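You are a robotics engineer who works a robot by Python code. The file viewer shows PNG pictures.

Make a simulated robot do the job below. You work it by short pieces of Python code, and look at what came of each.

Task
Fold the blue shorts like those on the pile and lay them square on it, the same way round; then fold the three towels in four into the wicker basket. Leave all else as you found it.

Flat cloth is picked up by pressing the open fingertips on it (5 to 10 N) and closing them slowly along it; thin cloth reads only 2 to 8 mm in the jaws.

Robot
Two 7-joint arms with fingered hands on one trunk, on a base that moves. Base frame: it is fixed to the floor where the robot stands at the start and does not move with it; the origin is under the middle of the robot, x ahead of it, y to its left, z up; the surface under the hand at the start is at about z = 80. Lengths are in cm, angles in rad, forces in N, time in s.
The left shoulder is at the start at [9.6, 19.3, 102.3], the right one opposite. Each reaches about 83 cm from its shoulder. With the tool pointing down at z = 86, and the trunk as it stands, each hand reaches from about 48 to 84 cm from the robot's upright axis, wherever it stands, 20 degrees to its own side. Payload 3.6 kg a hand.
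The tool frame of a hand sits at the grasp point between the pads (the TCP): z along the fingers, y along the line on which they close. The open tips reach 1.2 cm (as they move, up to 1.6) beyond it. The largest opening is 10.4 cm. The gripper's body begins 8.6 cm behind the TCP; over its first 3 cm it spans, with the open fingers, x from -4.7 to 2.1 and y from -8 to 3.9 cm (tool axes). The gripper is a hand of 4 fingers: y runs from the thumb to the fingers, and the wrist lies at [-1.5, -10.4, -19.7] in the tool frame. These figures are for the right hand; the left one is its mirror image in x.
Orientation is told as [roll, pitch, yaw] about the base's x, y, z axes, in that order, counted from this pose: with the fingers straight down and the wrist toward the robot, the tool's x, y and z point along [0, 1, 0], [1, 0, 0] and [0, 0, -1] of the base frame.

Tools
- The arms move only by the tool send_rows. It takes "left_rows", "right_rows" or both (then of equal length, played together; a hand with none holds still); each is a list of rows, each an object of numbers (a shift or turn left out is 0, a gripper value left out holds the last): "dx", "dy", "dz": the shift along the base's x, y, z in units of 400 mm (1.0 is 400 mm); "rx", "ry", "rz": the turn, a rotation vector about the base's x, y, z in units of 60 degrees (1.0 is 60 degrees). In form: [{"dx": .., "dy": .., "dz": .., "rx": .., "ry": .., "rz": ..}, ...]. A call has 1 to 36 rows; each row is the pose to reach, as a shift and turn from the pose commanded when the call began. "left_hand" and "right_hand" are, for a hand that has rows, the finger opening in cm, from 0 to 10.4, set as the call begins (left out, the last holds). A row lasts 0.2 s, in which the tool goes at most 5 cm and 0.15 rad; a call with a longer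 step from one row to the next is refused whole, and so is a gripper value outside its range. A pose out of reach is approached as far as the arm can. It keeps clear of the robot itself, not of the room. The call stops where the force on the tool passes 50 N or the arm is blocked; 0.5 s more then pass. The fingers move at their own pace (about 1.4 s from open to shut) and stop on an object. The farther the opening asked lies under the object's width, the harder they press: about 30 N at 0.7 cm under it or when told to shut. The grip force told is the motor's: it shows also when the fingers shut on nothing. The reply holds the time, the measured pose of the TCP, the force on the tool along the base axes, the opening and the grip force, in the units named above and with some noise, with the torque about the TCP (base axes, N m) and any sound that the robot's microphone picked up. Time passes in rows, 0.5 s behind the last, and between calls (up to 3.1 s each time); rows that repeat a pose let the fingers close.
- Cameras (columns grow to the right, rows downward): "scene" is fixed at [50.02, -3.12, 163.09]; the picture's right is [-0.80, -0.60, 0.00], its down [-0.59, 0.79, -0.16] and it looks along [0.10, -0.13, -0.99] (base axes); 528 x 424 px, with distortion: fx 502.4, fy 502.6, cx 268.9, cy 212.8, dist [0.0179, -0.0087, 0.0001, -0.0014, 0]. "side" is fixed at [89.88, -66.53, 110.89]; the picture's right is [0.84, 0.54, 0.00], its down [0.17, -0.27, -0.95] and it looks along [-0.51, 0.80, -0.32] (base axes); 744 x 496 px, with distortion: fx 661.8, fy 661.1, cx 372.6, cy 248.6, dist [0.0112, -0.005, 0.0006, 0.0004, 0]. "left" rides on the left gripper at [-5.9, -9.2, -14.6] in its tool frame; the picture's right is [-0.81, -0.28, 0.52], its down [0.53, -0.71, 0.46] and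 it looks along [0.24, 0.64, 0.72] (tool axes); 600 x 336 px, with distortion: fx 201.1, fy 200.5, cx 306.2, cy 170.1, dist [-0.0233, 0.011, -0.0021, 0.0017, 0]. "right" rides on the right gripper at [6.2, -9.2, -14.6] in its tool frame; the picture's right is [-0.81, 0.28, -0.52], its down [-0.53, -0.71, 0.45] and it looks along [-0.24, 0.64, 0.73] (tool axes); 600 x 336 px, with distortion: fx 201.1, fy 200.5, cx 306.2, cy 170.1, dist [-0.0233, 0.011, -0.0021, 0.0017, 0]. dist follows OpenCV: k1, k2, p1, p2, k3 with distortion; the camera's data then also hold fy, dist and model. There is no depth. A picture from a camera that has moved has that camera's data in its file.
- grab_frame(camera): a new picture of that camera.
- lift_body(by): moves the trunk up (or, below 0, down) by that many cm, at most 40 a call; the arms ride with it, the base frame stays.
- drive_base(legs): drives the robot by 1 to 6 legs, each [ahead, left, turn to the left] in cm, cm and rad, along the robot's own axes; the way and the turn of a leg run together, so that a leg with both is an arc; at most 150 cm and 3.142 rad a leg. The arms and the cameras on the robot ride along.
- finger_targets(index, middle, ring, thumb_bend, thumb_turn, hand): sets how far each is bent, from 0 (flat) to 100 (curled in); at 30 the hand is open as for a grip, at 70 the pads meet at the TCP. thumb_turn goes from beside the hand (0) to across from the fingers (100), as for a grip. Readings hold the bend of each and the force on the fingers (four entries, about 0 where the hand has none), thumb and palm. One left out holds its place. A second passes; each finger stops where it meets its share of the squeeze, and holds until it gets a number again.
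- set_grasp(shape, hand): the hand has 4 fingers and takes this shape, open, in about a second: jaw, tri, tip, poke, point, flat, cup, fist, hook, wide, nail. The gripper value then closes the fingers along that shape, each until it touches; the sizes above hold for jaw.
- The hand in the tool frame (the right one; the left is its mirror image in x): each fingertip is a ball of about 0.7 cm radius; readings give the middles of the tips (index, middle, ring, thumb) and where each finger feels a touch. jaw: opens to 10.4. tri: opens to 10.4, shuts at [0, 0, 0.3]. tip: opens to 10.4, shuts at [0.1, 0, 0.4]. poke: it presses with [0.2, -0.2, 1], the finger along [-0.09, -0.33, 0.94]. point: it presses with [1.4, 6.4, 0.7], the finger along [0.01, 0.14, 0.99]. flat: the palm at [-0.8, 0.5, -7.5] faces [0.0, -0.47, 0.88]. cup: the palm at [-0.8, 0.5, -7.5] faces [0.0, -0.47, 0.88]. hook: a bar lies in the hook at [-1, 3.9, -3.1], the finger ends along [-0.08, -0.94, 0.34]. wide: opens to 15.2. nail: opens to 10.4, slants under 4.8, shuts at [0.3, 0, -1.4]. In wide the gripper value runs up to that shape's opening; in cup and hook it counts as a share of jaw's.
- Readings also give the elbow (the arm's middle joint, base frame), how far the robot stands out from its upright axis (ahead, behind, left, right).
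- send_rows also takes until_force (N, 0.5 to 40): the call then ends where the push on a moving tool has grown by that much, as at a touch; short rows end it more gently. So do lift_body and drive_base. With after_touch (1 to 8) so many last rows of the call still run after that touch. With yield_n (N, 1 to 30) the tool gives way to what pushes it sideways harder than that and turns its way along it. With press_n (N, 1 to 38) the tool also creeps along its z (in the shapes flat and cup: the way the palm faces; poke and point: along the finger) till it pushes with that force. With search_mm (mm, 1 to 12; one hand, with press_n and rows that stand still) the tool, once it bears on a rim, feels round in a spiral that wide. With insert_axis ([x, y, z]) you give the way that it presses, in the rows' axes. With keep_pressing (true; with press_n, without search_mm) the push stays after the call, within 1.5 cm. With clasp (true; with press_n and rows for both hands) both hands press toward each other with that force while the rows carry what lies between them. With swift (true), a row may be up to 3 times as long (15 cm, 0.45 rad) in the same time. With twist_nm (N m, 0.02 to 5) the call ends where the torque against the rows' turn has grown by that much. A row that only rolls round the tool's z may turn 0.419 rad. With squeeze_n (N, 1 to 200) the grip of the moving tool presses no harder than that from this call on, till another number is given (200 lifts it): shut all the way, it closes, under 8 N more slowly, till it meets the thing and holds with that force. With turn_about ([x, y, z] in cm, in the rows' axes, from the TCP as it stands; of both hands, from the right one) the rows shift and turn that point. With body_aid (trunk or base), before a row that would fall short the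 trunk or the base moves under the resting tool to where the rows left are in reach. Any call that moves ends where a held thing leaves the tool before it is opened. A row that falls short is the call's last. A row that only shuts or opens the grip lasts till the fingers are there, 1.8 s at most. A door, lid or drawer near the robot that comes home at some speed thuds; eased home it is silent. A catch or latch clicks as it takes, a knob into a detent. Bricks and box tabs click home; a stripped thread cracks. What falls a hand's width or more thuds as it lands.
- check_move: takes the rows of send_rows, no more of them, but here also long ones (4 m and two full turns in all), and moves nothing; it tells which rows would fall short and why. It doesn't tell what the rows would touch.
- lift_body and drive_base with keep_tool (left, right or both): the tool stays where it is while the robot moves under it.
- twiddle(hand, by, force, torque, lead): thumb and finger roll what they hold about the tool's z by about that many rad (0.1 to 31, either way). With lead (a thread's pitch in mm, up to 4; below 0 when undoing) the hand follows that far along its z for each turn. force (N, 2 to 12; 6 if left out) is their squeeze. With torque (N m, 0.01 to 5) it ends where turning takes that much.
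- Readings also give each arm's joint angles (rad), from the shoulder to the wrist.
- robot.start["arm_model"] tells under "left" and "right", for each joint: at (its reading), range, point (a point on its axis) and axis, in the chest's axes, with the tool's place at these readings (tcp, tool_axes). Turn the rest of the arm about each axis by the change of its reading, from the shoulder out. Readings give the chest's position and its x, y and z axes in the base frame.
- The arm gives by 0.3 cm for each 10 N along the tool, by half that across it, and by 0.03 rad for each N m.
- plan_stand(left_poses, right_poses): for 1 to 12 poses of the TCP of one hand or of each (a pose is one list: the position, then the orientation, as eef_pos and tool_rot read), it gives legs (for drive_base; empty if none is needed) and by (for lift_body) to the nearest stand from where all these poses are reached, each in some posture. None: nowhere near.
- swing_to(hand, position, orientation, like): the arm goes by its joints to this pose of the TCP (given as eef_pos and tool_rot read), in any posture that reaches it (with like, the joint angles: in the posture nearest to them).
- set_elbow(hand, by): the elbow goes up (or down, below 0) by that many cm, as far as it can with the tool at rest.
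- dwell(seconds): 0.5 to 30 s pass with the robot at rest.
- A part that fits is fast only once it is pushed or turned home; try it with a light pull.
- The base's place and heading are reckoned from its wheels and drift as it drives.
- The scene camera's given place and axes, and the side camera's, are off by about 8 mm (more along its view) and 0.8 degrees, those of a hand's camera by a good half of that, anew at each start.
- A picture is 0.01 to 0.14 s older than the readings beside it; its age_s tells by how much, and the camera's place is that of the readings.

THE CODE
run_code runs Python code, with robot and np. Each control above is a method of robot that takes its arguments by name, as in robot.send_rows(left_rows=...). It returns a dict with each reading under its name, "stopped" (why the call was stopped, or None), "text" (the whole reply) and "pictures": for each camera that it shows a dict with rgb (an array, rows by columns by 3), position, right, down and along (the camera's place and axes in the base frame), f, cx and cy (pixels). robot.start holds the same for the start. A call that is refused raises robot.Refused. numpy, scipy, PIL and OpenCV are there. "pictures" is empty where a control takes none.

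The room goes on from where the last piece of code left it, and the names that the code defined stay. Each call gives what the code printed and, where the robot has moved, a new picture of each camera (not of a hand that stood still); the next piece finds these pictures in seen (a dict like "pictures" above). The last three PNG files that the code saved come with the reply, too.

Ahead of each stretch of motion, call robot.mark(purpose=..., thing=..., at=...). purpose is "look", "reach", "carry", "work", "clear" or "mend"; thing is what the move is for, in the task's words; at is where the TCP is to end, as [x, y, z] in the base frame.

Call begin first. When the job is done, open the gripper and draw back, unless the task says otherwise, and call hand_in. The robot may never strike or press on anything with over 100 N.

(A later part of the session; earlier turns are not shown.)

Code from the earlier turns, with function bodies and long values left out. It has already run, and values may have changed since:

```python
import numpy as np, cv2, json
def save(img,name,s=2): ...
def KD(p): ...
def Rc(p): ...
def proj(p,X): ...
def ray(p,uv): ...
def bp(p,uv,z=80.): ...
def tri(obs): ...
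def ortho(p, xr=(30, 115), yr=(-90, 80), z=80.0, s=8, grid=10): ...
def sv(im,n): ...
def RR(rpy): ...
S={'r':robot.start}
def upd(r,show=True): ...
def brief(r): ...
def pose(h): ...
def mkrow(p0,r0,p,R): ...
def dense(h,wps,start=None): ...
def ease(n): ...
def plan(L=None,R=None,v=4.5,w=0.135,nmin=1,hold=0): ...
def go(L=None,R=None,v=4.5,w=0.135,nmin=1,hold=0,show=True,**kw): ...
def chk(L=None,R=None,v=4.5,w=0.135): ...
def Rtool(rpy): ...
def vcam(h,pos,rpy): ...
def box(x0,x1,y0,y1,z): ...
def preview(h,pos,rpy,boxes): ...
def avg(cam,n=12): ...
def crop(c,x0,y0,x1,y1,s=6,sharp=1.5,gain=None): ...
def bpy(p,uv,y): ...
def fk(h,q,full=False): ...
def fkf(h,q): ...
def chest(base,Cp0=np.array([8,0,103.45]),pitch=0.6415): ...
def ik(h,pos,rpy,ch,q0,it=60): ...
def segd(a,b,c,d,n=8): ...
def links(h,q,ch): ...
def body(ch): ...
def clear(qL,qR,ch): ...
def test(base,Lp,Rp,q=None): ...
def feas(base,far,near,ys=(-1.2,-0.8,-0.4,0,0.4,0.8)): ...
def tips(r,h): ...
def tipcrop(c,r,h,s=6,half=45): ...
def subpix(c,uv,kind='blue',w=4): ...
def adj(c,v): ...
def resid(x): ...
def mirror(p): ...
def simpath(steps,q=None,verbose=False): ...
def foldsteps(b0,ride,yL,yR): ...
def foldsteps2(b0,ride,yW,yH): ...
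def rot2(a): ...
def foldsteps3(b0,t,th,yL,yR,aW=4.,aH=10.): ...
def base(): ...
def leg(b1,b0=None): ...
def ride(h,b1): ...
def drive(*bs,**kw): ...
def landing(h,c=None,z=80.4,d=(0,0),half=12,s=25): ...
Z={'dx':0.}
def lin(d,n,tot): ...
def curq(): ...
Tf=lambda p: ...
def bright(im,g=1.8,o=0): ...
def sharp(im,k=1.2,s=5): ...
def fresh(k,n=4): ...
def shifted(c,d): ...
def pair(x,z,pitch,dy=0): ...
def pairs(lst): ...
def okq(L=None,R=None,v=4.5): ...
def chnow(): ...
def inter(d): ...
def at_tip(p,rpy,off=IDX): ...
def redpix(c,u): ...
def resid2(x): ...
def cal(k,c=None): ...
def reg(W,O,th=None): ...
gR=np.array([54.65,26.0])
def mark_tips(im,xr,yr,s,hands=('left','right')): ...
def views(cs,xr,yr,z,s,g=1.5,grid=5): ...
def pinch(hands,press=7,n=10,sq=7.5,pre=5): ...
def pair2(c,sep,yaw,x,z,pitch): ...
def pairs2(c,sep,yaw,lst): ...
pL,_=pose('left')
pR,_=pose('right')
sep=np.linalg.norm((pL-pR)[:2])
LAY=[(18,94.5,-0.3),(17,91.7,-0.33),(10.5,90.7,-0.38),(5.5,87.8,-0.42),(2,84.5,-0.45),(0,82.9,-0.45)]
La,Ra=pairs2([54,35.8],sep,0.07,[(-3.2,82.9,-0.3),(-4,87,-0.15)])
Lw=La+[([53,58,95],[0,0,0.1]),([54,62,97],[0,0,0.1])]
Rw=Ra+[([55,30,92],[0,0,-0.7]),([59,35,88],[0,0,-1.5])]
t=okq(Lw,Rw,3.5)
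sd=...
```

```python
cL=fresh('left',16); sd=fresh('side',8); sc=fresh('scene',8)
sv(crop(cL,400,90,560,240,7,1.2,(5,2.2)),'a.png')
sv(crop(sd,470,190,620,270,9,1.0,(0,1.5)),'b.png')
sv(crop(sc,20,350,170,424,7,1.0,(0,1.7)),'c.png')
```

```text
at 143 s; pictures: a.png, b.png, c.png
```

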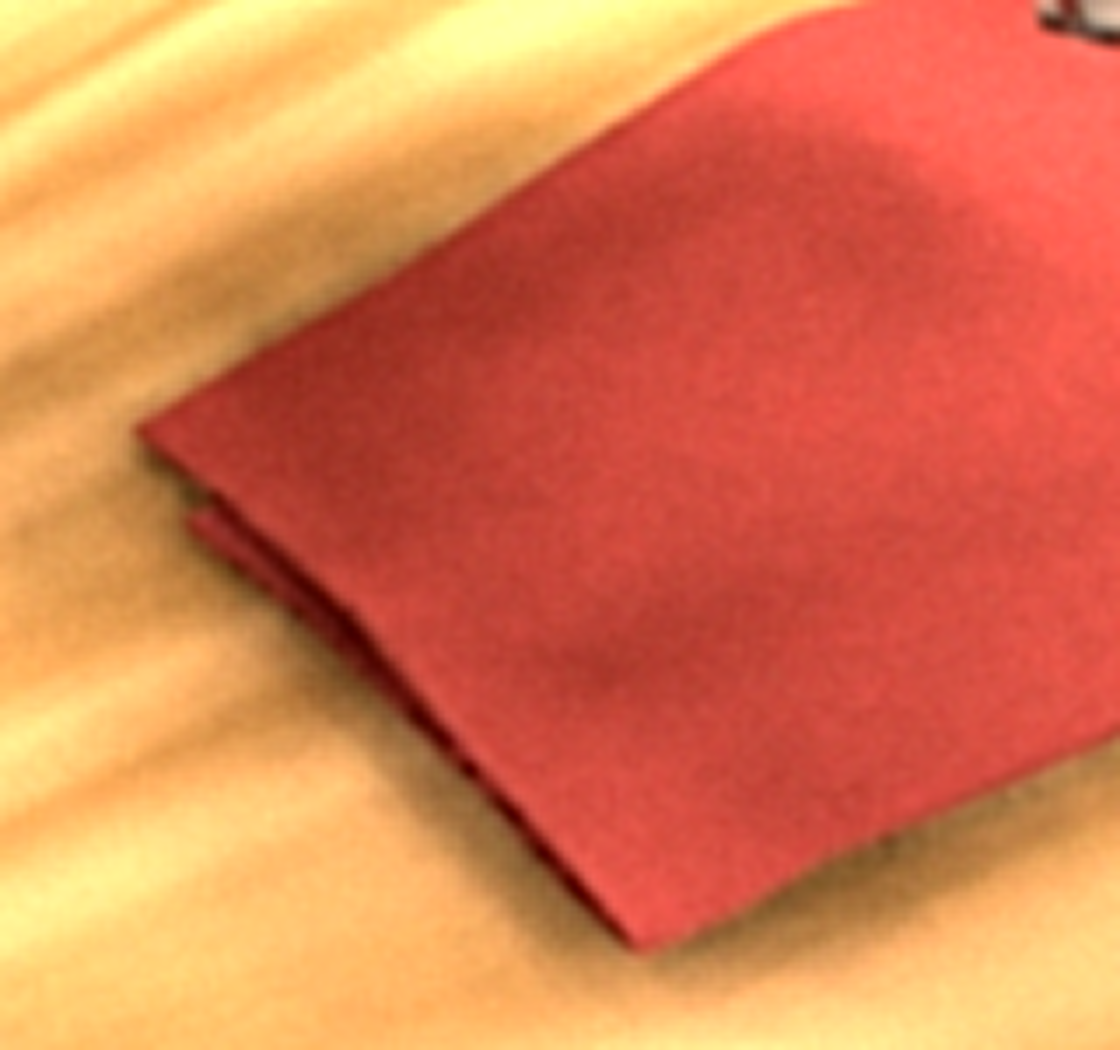

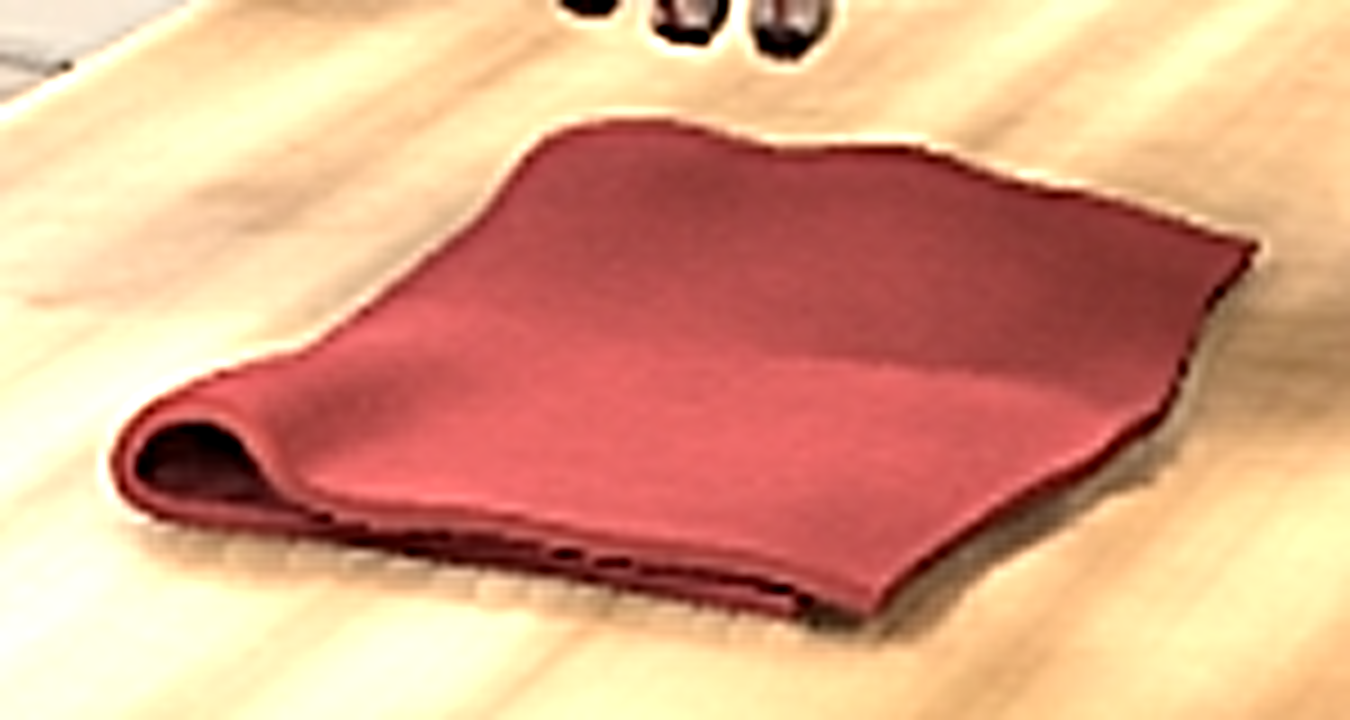

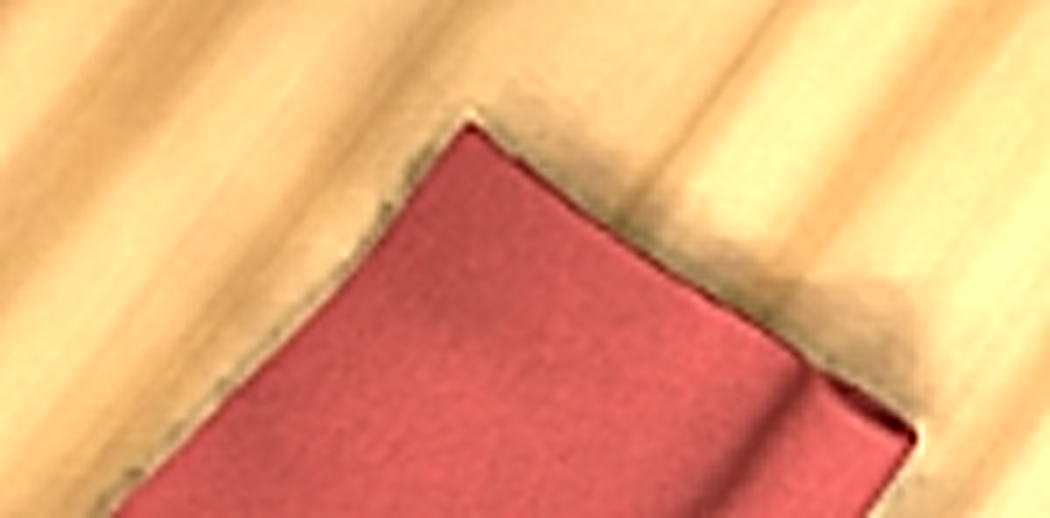

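```python
g=np.array([58.6,36.6])
robot.mark(purpose='reach',thing='the red towel, middle of the strip',at=[*g,82])
r=go(R=[([*g,82.6],[0,0,-1.5])],v=2.5,right_hand=5.5,nmin=4)
robot.mark(purpose='work',thing='fold the red towel in four',at=[*g,98])
r=pinch(['right'],pre=4)
sd=fresh('side',2); a=crop(sd,470,130,640,280,4,1.0,(0,1.4))
r=go(R=[([*g,97],[0,0,-1.5])],v=2.5,squeeze_n=20,right_hand=0)
sd=fresh('side',2); sv(np.hstack([a,crop(sd,470,110,640,260,4,1.0,(0,1.4))]),'a.png')
```

```text
t 144.6 stopped: None base [-0.2, 34.95, 0.025]
  left [53.9, 61.99, 97.01] [0.0, -0.002, 0.094] F [-0.5, -0.3, -0.1] w 2.56 gf 0.1 ff [0.0, 0.0, 0.0, 0.0, 0.0, 0.1] elb [25.9, 80.9, 102.8]
  right [58.62, 36.62, 82.54] [-0.002, 0.0, -1.499] F [0.5, 0.4, -2.2] w 5.44 gf 0.0 ff [0.1, 0.0, 0.1, 0.0, 0.0, 0.0] elb [40.3, 23.2, 105.7]
  >> right joints allow a turn about the tool's z of: [0.349, -2.443]
pressed [('right', [58.61, 36.59, 81.68], [0.5, 1.0, 9.2])]
t 148.4 stopped: None base [-0.2, 34.95, 0.025]
  left [53.93, 61.96, 97.05] [0.0, -0.002, 0.094] F [-0.3, -0.1, -0.3] w 2.56 gf 0.0 ff [0.0, 0.0, 0.1, 0.1, 0.0, 0.0] elb [26.0, 80.9, 102.8]
  right [58.66, 36.49, 81.75] [0.002, -0.003, -1.499] F [0.9, -2.0, 7.2] w 0.83 gf 4.0 ff [0.0, 0.0, 0.0, 0.1, 0.1, 0.0] elb [40.3, 23.1, 105.3]
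  >> right joints allow a turn about the tool's z of: [0.349, -2.443]
t 150.5 stopped: None base [-0.2, 34.95, 0.025]
  left [53.98, 61.98, 97.02] [0.0, -0.002, 0.094] F [-0.2, -0.1, -0.2] w 2.56 gf 0.1 ff [0.0, 0.0, 0.0, 0.0, 0.0, 0.1] elb [25.9, 80.9, 102.8]
  right [58.59, 36.73, 96.66] [-0.005, 0.007, -1.499] F [0.7, 0.7, -2.2] w 0.0 gf 19.9 ff [0.0, 0.0, 0.1, 0.1, 0.0, 0.0] elb [36.8, 25.7, 115.0]
  >> right joints allow a turn about the tool's z of: [0.175, -2.443]
at 151 s; pictures: scene, right, side, a.png
```

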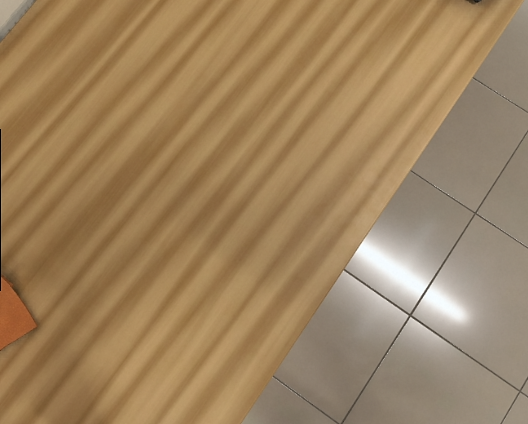

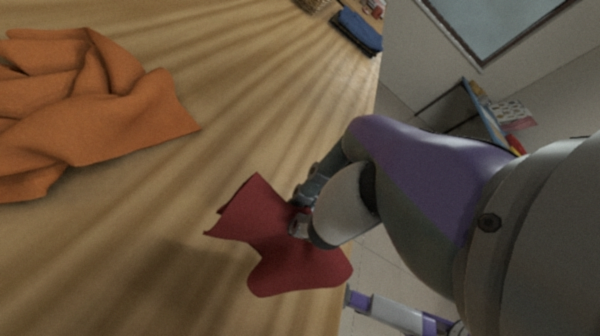

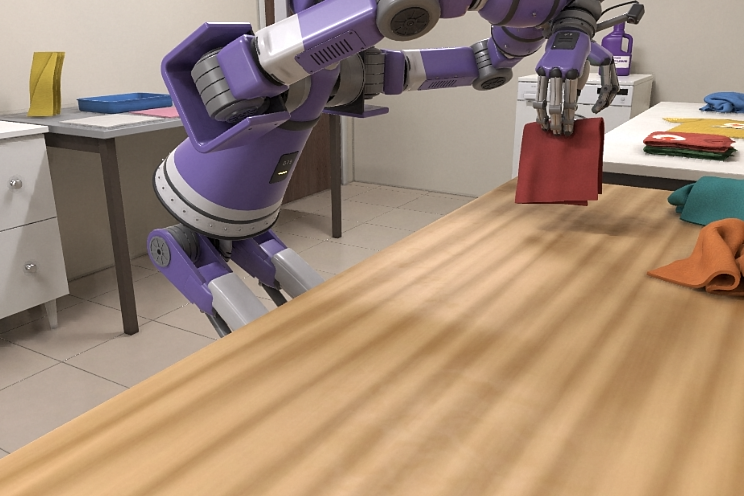

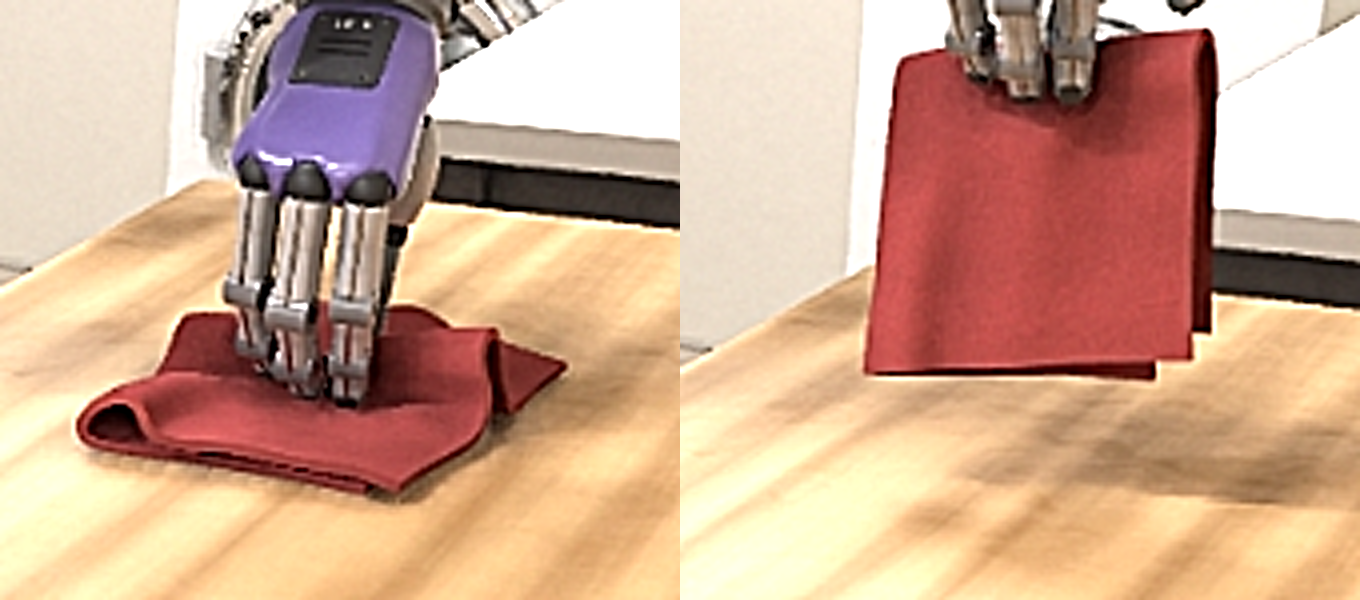

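```python
robot.mark(purpose='carry',thing='the red towel to the wicker basket',at=[93,-87,84])
r=go(R=[([63,29,104],[0,0,-1.45])],v=3.5)
r=drive([27.5,-68,-0.08])
cR=fresh('right',8); cL=fresh('left',8); sc=fresh('scene',2)
sv(views([cR,cL],(70,115),(-105,-50),81,13),'a.png')
```

```text
t 152.4 stopped: None base [-0.2, 34.95, 0.025]
  left [53.98, 61.98, 97.02] [0.0, -0.002, 0.094] F [-0.2, -0.2, -0.1] w 2.56 gf 0.1 ff [0.0, 0.0, 0.0, 0.0, 0.0, 0.1] elb [25.9, 80.9, 102.8]
  right [62.96, 29.03, 104.04] [0.0, -0.004, -1.456] F [0.4, 0.5, -1.9] w 0.0 gf 19.8 ff [0.0, 0.0, 0.0, 0.0, 0.0, 0.0] elb [36.6, 24.3, 116.4]
  >> right joints allow a turn about the tool's z of: [0.0, -2.094]
t 161.7 stopped: None base [27.89, -69.02, -0.067]
  left [84.38, -47.18, 97.02] [0.0, -0.002, 0.0] F [-0.5, -0.2, -0.3] w 2.56 gf 0.1 ff [0.0, 0.0, 0.0, 0.0, 0.1, 0.1] elb [58.2, -25.8, 102.8]
  right [90.27, -80.87, 104.0] [0.002, -0.005, -1.548] F [0.3, 0.1, -2.1] w 0.0 gf 19.9 ff [0.0, 0.0, 0.1, 0.0, 0.0, 0.1] elb [63.6, -83.2, 116.4]
at 162 s; pictures: scene, right, left, side, a.png
```

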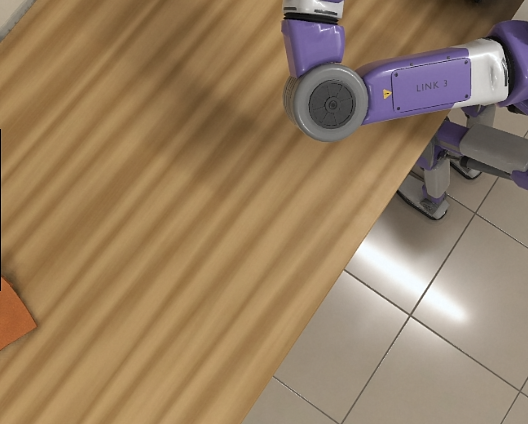

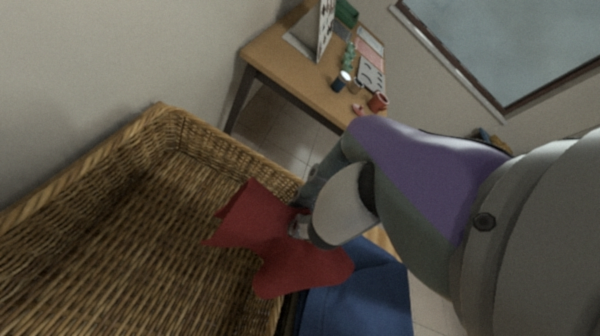

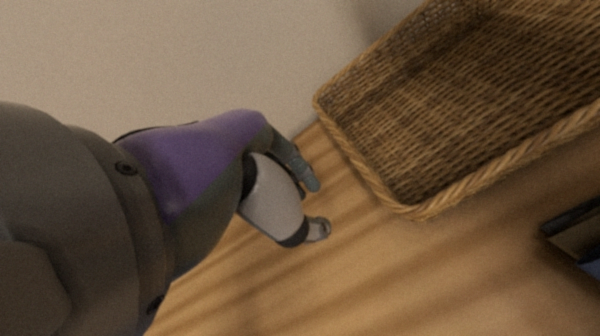

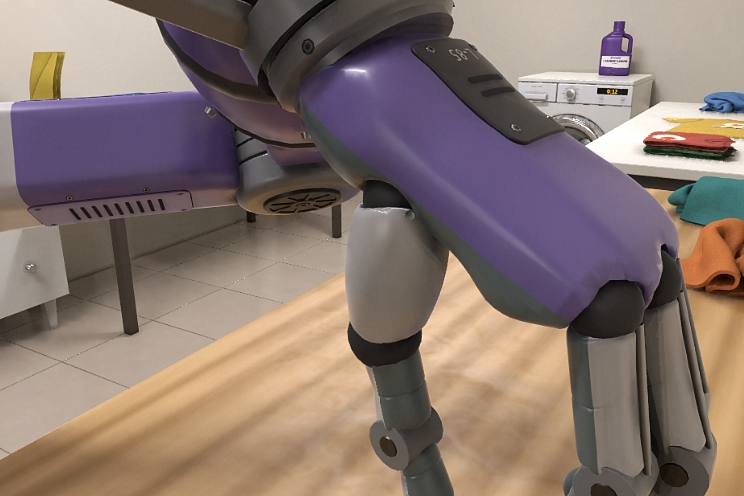

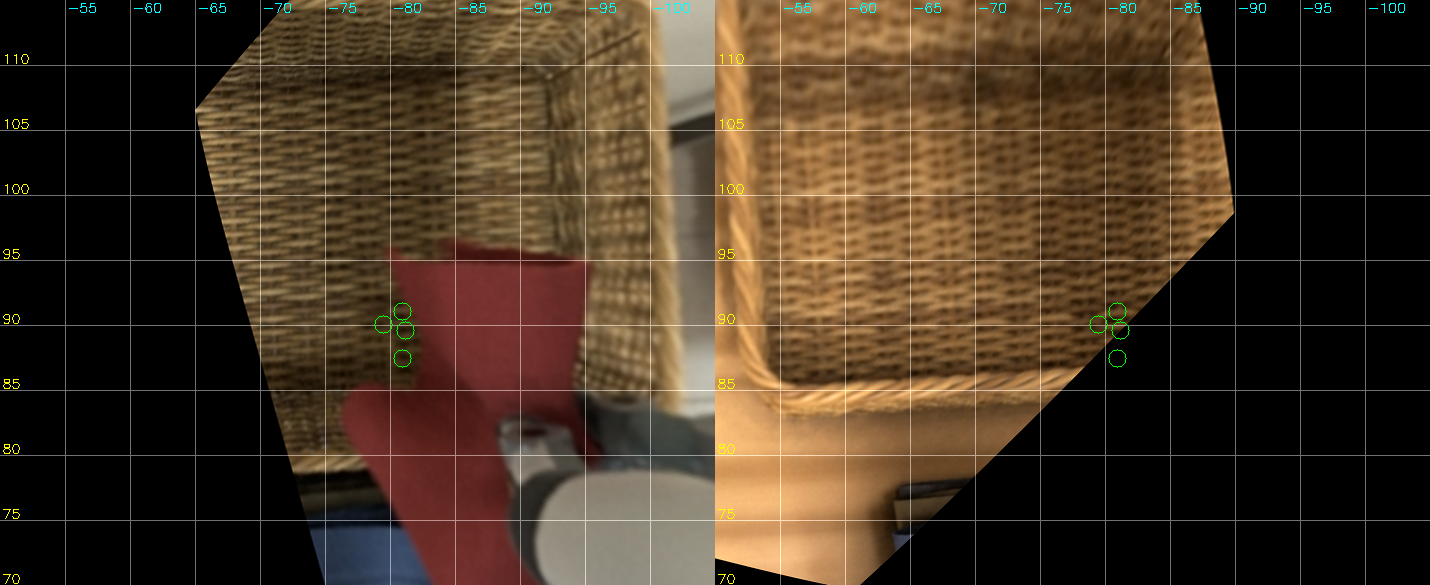

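```python
sv(views([cR,cL],(75,115),(-102,-48),90,13),'a.png')
print('floor corner far-right',bp(cR,[[180,150]],81).round(1),'rim far-right',bp(cR,[[161,103]],90).round(1))
print('near rim both',bp(cR,[[283,300],[273,330]],90).round(1).tolist(),bp(cL,[[440,203],[520,156],[595,112]],90).round(1).tolist())
print('left rim',bp(cL,[[317,102],[350,155],[392,203]],90).round(1).tolist())
# floor height by matching the weave in the two cameras
best=[]
for z in np.arange(79.5,83.1,0.25):
    a=cv2.cvtColor(ortho(cR,(97,106),(-84,-70),z,10,0),cv2.COLOR_RGB2GRAY).astype(np.float32); b=cv2.cvtColor(ortho(cL,(94,109),(-87,-67),z,10,0),cv2.COLOR_RGB2GRAY).astype(np.float32)
    a-=cv2.GaussianBlur(a,(0,0),8); b-=cv2.GaussianBlur(b,(0,0),8); m=cv2.matchTemplate(b,a,cv2.TM_CCOEFF_NORMED)[22:39,22:39]; i=np.unravel_index(m.argmax(),m.shape); best.append((z,round(float(m.max()),2),int(i[0])-8,int(i[1])-8))
print(best)
```

```text
floor corner far-right [[108.4 -92.1  81. ]] rim far-right [[112.2 -92.3  90. ]]
near rim both [[83.0, -76.2, 90.0], [83.0, -72.9, 90.0]] [[81.5, -56.7, 90.0], [82.0, -64.1, 90.0], [82.5, -69.7, 90.0]]
left rim [[106.2, -52.0, 90.0], [92.1, -52.0, 90.0], [83.7, -53.1, 90.0]]
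[(np.float64(79.5), 0.81, -8, 7), (np.float64(79.75), 0.81, -7, 6), (np.float64(80.0), 0.82, -5, 4), (np.float64(80.25), 0.82, -3, 3), (np.float64(80.5), 0.81, -1, 1), (np.float64(80.75), 0.8, 0, 0), (np.float64(81.0), 0.82, 2, -2), (np.float64(81.25), 0.82, 4, -4), (np.float64(81.5), 0.8, 6, -6), (np.float64(81.75), 0.78, 7, -7), (np.float64(82.0), 0.63, 8, -7), (np.float64(82.25), 0.53, 1, -8), (np.float64(82.5), 0.45, -3, 8), (np.float64(82.75), 0.52, 8, 8), (np.float64(83.0), 0.54, 0, 8)]
at 162 s; pictures: a.png
```

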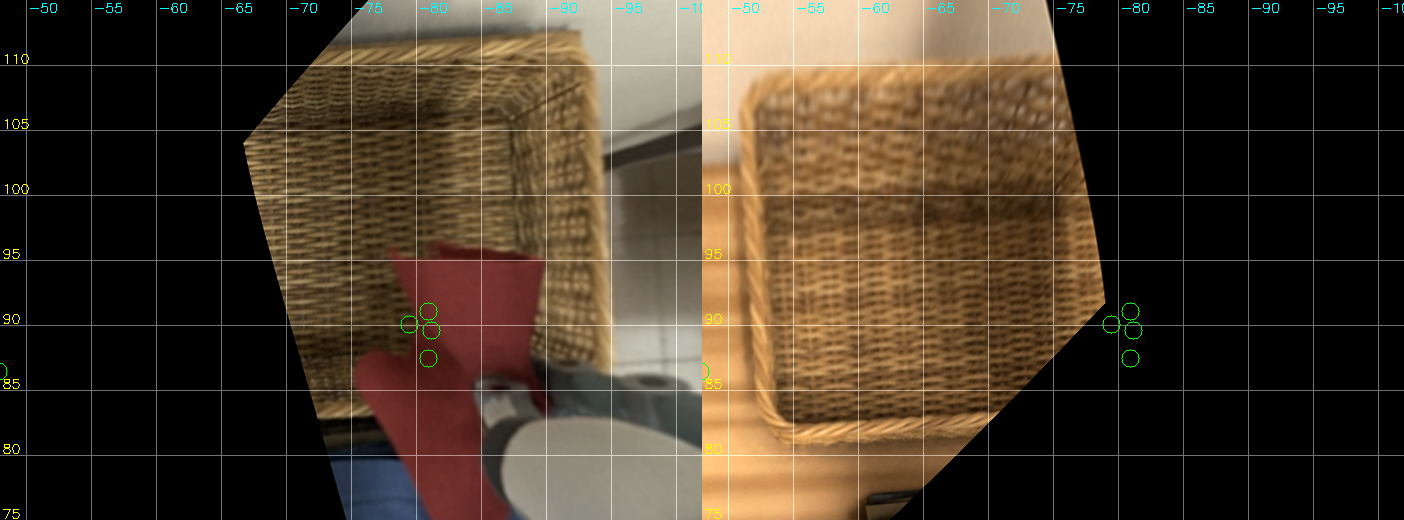

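```python
def lane(end,dirn,yaw,lst):
    d=np.array(dirn,float); return [([*(np.array(end)-d*s),z],[0,p,yaw]) for s,z,p in lst]
dR=np.array([np.sin(0.07),-np.cos(0.07)])
for xe in (96,95,94,93):
    Rw=lane([xe,-85.3],dR,-1.5,[(16,99,0.1),(18,94,0.15),(17,90.8,0.2),(10.5,89.8,0.25),(5.5,87.5,0.25),(2,84.8,0.22),(0,83.6,0.2)])
    t=okq(R=Rw,v=2.4); print(xe,t)
    if t.startswith('every'): break
if t.startswith('every'):
    robot.mark(purpose='carry',thing='the red towel into the wicker basket',at=Rw[-1][0])
    r=go(R=Rw,v=2.4)
    cR=fresh('right',6); cL=fresh('left',6)
    sv(np.hstack([crop(cR,100,80,400,336,2,1.0,(5,2.2)),crop(cL,400,0,600,128,4,1.0,(5,2.0))]),'a.png')
```

```text
96 right hand would fall short: row 2, 3, 4, 5, 6, 7, 8, 9, 10, 11, 12, 13, 14, 15 (row 2: joint 6 at its end (1 is at the shoulder); short by 1.7 cm and 0.017 rad; another posture of the arm reaches the last pose; with body_aid the 
95 right hand would fall short: row 2, 3, 4, 5, 6, 7, 8, 9, 10, 11, 12, 13, 14 (row 2: joint 3, 6 at its end (1 is at the shoulder); short by 1.3 cm and 0.0 rad; another posture of the arm reaches the last pose; with body_aid the rob
94 right hand would fall short: row 2, 3, 4, 5, 6, 7, 8, 9, 10, 11, 12, 13 (row 2: joint 3, 6 at its end (1 is at the shoulder); short by 1.1 cm and 0.0 rad; another posture of the arm reaches the last pose; with body_aid the robot l
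93 right hand would fall short: row 2, 3, 4, 5, 6, 7, 8, 9, 10, 11 (row 2: joint 3, 6 at its end (1 is at the shoulder); short by 0.8 cm and 0.0 rad; another posture of the arm reaches the last pose; with body_aid the robot looks for
at 164 s; pictures: scene, side
```

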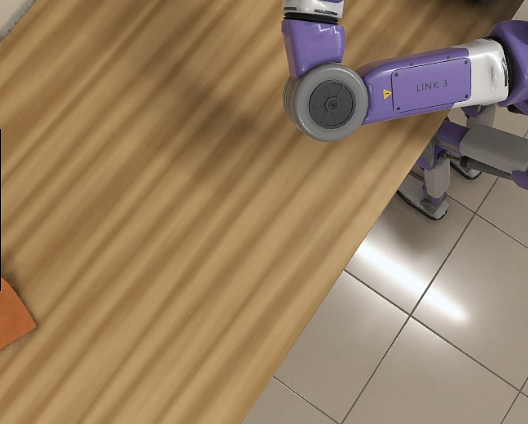

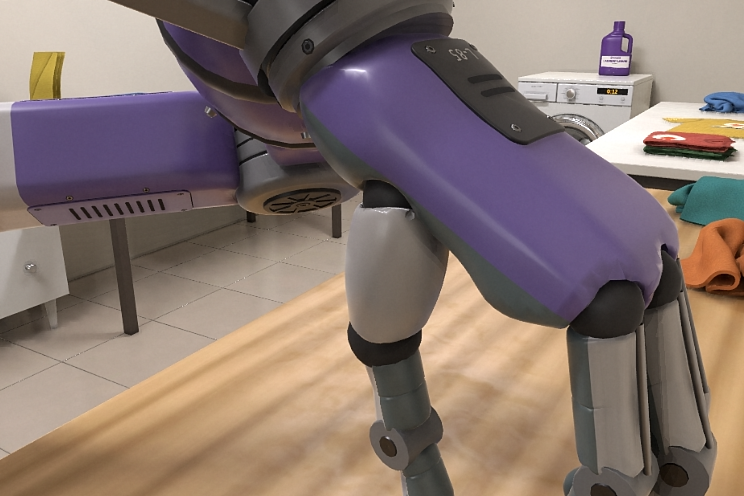

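```python
def lane(end,dirn,yaw,lst):
    d=np.array(dirn,float); return [([*(np.array(end)-d*s),z],[ro,p,yaw]) for s,z,p,ro in lst]
ok=None
for xe,ro,yw in ((95,0.2,-1.45),(94,0.2,-1.4),(93.5,0.25,-1.35),(93,0.3,-1.3)):
    Rw=lane([xe,-85.3],dR,yw,[(12,99,0.05,ro),(18,94,0.1,ro),(17,90.9,0.15,ro),(10.5,89.8,0.2,ro*.8),(5.5,87.5,0.22,ro*.5),(2,84.9,0.22,ro*.3),(0,83.7,0.2,ro*.3)])
    t=okq(R=Rw,v=2.4); print(xe,t[:150])
    if t.startswith('every'): ok=Rw; break
if ok:
    robot.mark(purpose='carry',thing='the red towel into the wicker basket',at=Rw[-1][0])
    r=go(R=Rw,v=2.4)
    cR=fresh('right',6); cL=fresh('left',6)
    sv(np.hstack([crop(cR,100,80,400,336,2,1.0,(5,2.2)),crop(cL,400,0,600,128,4,1.0,(5,2.0))]),'a.png')
```

```text
95 right hand would fall short: row 8, 9 (row 8: the arm would meet the robot's body; short by 0.7 cm and 0.0 rad; another posture of the arm reaches the
94 every row is in reach
t 168.2 stopped: None base [27.9, -69.04, -0.067]
  left [84.38, -47.23, 97.02] [0.0, -0.002, 0.0] F [-0.4, -0.2, -0.2] w 2.56 gf 0.0 ff [0.0, 0.0, 0.0, 0.0, 0.0, 0.0] elb [58.2, -25.8, 102.8]
  right [94.02, -85.29, 83.7] [0.059, 0.206, -1.4] F [0.4, 0.7, -0.6] w 0.0 gf 20.1 ff [0.0, 0.1, 0.1, 0.1, 0.0, 0.0] elb [66.5, -95.9, 106.8]
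  >> right joints allow a turn about the tool's z of: [0.349, -1.745]
at 168 s; pictures: scene, right, side, a.png
```

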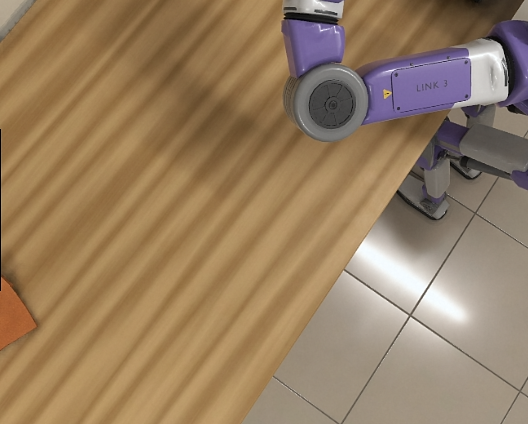

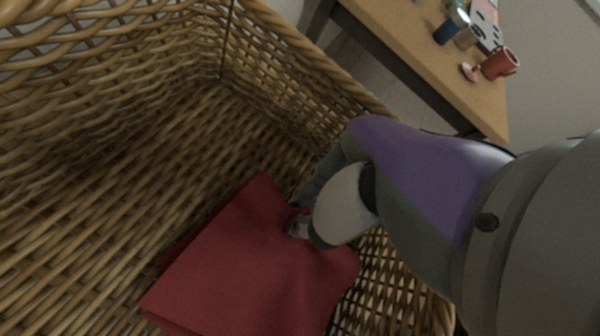

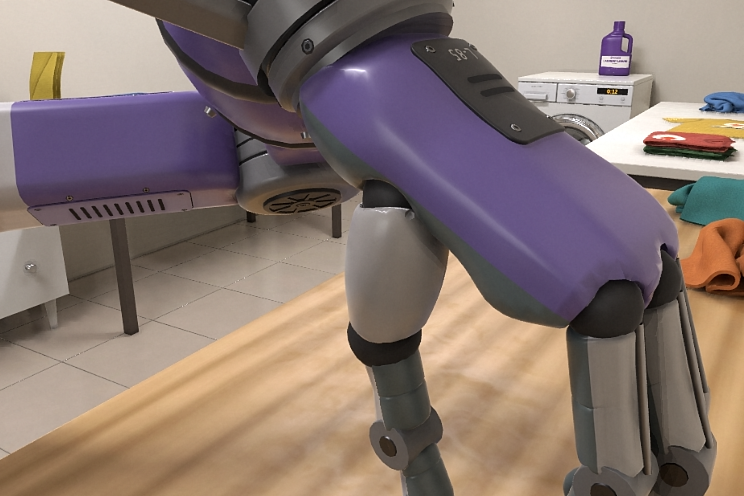

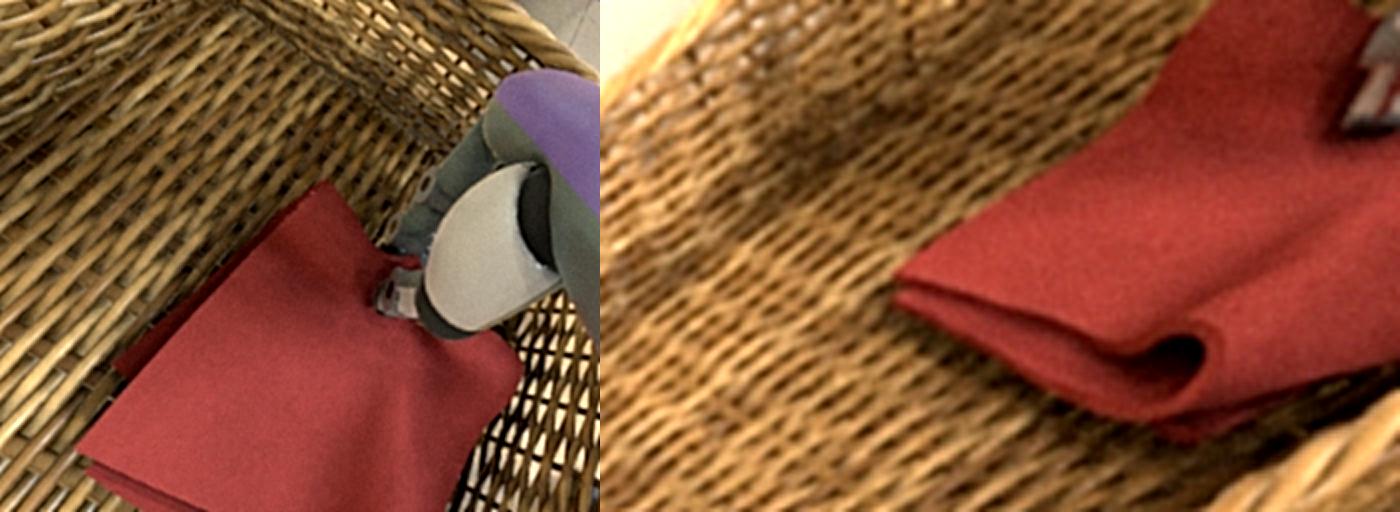

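```python
cR=fresh('right',12); cL=fresh('left',12)
sv(np.hstack([views([cR],(83,105),(-92,-68),81.8,30,2.0),views([cL],(83,105),(-92,-68),81.8,30,1.8)]),'a.png')
print('top corner',tri([(cR,[138.5,305]),(cL,[473.5,68])]),'bottom',bp(cR,[[158,263]],81.2).round(1),'fold end',bp(cR,[[265,171]],84).round(1))
```

```text
top corner (array([ 99.18490569, -74.2770237 ,  82.78849909]), [array([ 1.4, -0.3]), array([-0.5, -0.1])]) bottom [[100.3 -76.2  81.2]] fold end [[ 98.7 -85.8  84. ]]
at 168 s; pictures: a.png
```

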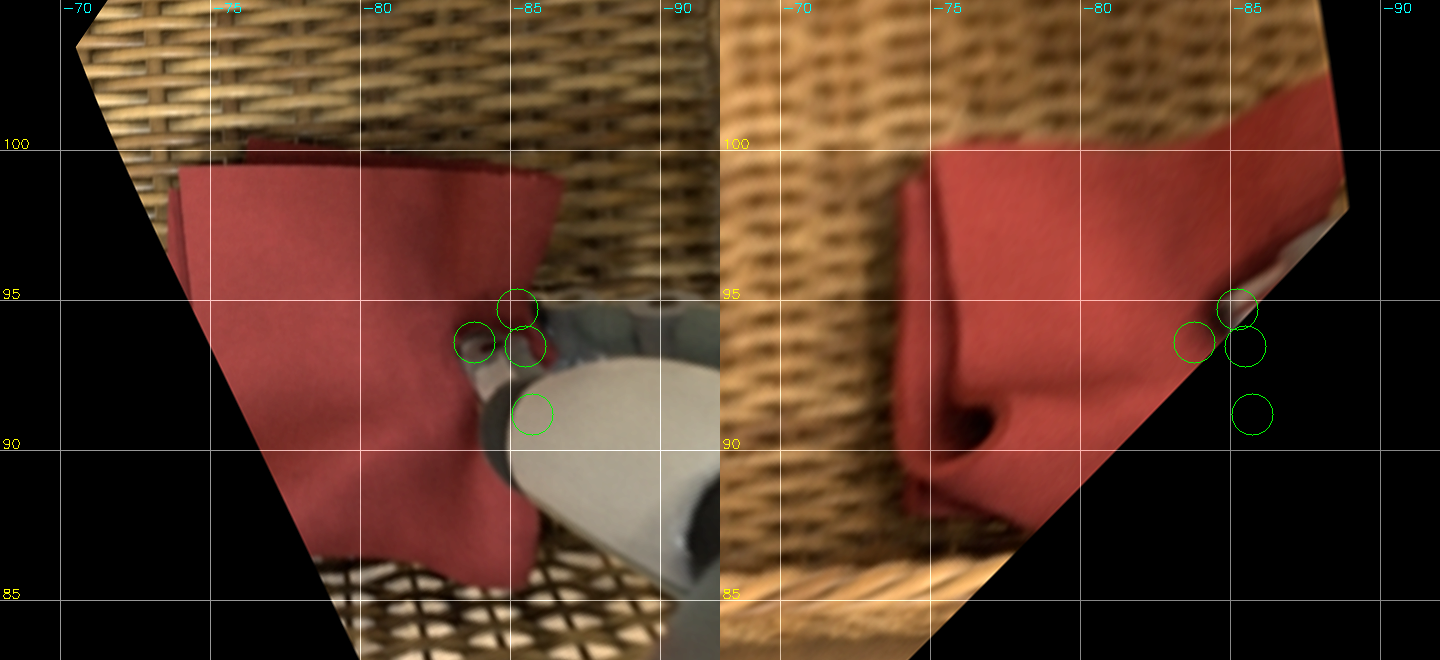

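```python
robot.mark(purpose='clear',thing='the red towel in the basket',at=[88,-80,100])
upd(robot.send_rows(right_rows=[Z],right_hand=2.2),False)
Rw=[([94.2,-87.4,83.8],[0.05,0.0,-1.4]),([94,-86.6,89],[0.05,0,-1.35]),([89,-84,98],[0,0,-0.9]),([84,-86,101],[0,0,-0.3])]
t=okq(R=Rw,v=3); print(t)
if t.startswith('every'):
    r=go(R=Rw,v=3)
    cR=fresh('right',8); cL=fresh('left',8)
    sv(np.hstack([views([cR],(83,105),(-94,-70),82,30,2.0),views([cL],(83,105),(-94,-70),82,30,1.8)]),'a.png')
```

```text
every row is in reach
t 171.5 stopped: stopped in row 8 (right hand): the held thing left the tool; the commanded pose is now the measured one base [27.9, -69.04, -0.067]
  left [84.4, -47.24, 97.0] [0.0, -0.002, 0.0] F [-0.3, -0.3, -0.2] w 2.56 gf 0.0 ff [0.0, 0.1, 0.1, 0.0, 0.0, 0.1] elb [58.2, -25.8, 102.8]
  right [93.89, -86.58, 89.32] [0.049, -0.007, -1.328] F [0.3, 0.3, -1.5] w 2.09 gf 0.1 ff [0.0, 0.0, 0.0, 0.0, 0.0, 0.0] elb [66.1, -94.6, 110.0]
  >> right joints allow a turn about the tool's z of: [0.524, -1.745] | stopped in row 8 (right hand): the held thing left the tool; the commanded pose is now the measured one
at 172 s; pictures: scene, right, side, a.png
```

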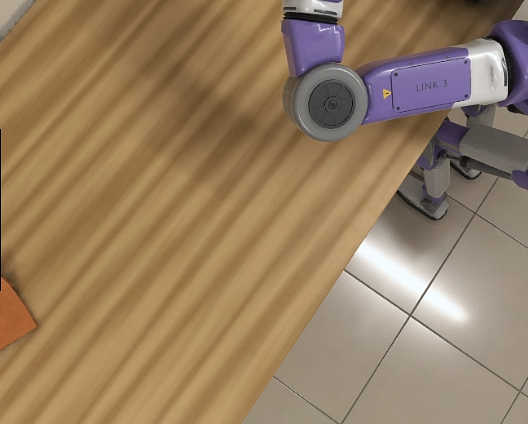

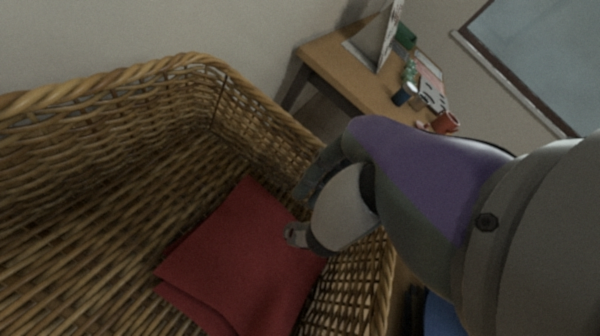

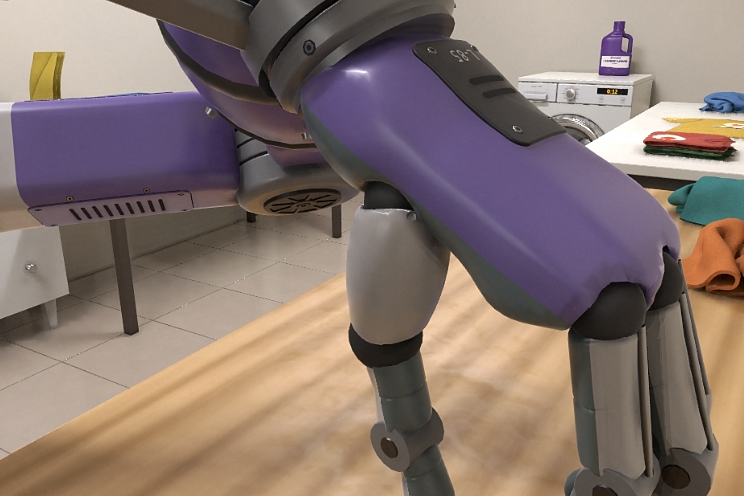

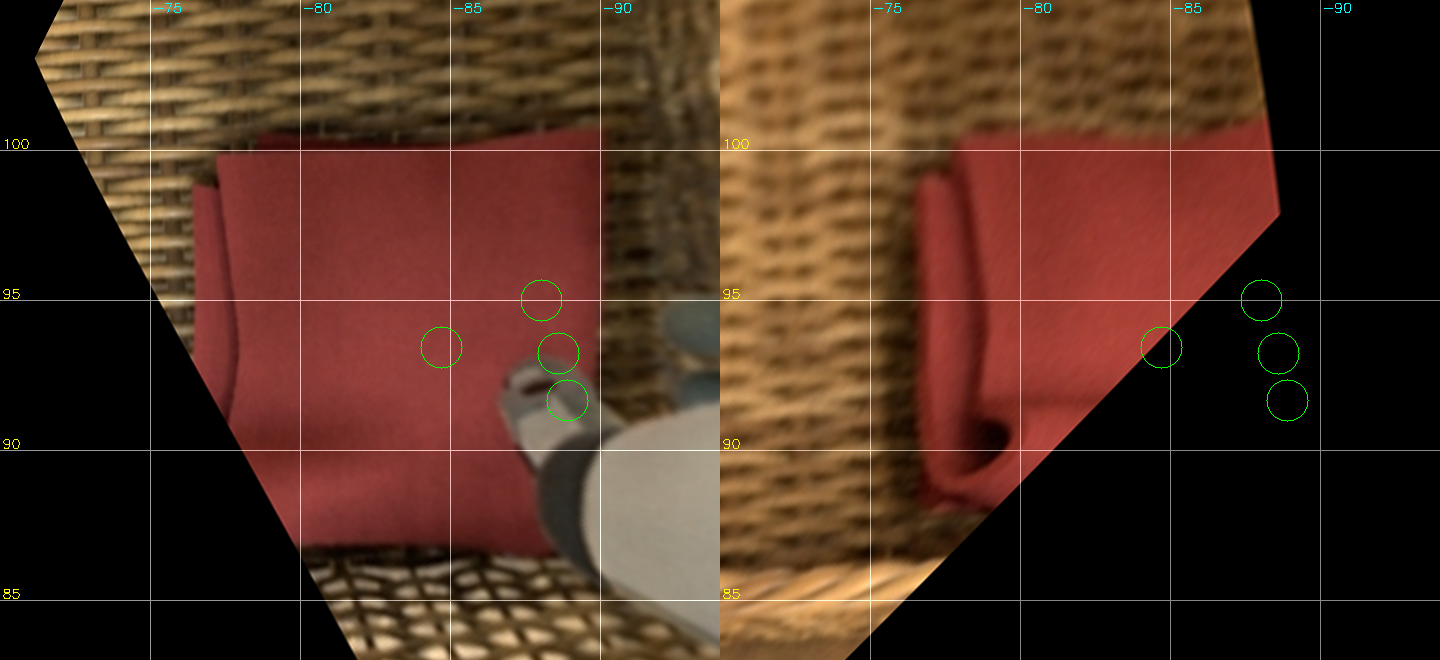

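```python
def rel(p,b=None):
    b=base() if b is None else b; return [*(np.array(b[:2])+rot2(b[2])@np.array(p[:2],float)),p[2]]
hd=base()[2]
Rw=[([93,-86,95],[0.03,0,-1.2]),(rel([57,-14,101]),[0,0,hd])]; Lw=[(rel([56,16,100]),[0,0,hd])]
t=okq(Lw,Rw); print(t)
robot.mark(purpose='clear',thing='the wicker basket',at=Rw[-1][0])
r=go(L=Lw,R=Rw,left_hand=4.5,right_hand=4.5)
bR=fresh('right',8); bL=fresh('left',8); sv(np.hstack([crop(bR,0,0,330,336,2,1.0,(5,2.0)),crop(bL,270,0,600,336,2,1.0,(5,1.8))]),'c.png')
robot.mark(purpose='reach',thing='the orange towel',at=[70,22,101])
r=drive([13,34,0.05])
cR=fresh('right',12); cL=fresh('left',12)
sv(np.hstack([views([cR],(66,104),(12,52),82,18,1.5),views([cL],(66,104),(12,52),82,18,1.3)]),'a.png')
```

```text
every row is in reach
t 174.4 stopped: None base [27.89, -69.03, -0.067]
  left [84.86, -56.81, 100.04] [0.002, 0.002, -0.063] F [-0.2, -0.4, -0.4] w 4.39 gf 0.0 ff [0.0, 0.0, 0.0, 0.1, 0.1, 0.0] elb [64.3, -32.2, 104.7]
  right [83.81, -86.8, 101.02] [0.002, -0.002, -0.068] F [-1.0, 0.4, 0.2] w 4.46 gf 0.0 ff [0.0, 0.0, 0.1, 0.0, 0.0, 0.0] elb [57.1, -110.1, 112.3]
  >> left joints allow a turn about the tool's z of: [2.269, -2.094] | right joints allow a turn about the tool's z of: [2.094, -0.698]
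t 183.6 stopped: None base [13.09, 34.13, 0.059]
  left [67.88, 54.27, 100.03] [0.0, 0.002, 0.07] F [-0.4, -0.1, -0.2] w 4.39 gf 0.0 ff [0.1, 0.0, 0.1, 0.0, 0.1, 0.1] elb [44.3, 75.9, 104.7]
  right [70.82, 24.4, 101.03] [0.0, -0.002, 0.063] F [-0.9, 0.4, 0.5] w 4.46 gf 0.1 ff [0.1, 0.0, 0.0, 0.0, 0.0, 0.1] elb [47.4, -2.2, 112.3]
at 184 s; pictures: scene, right, left, side, c.png, a.png
```

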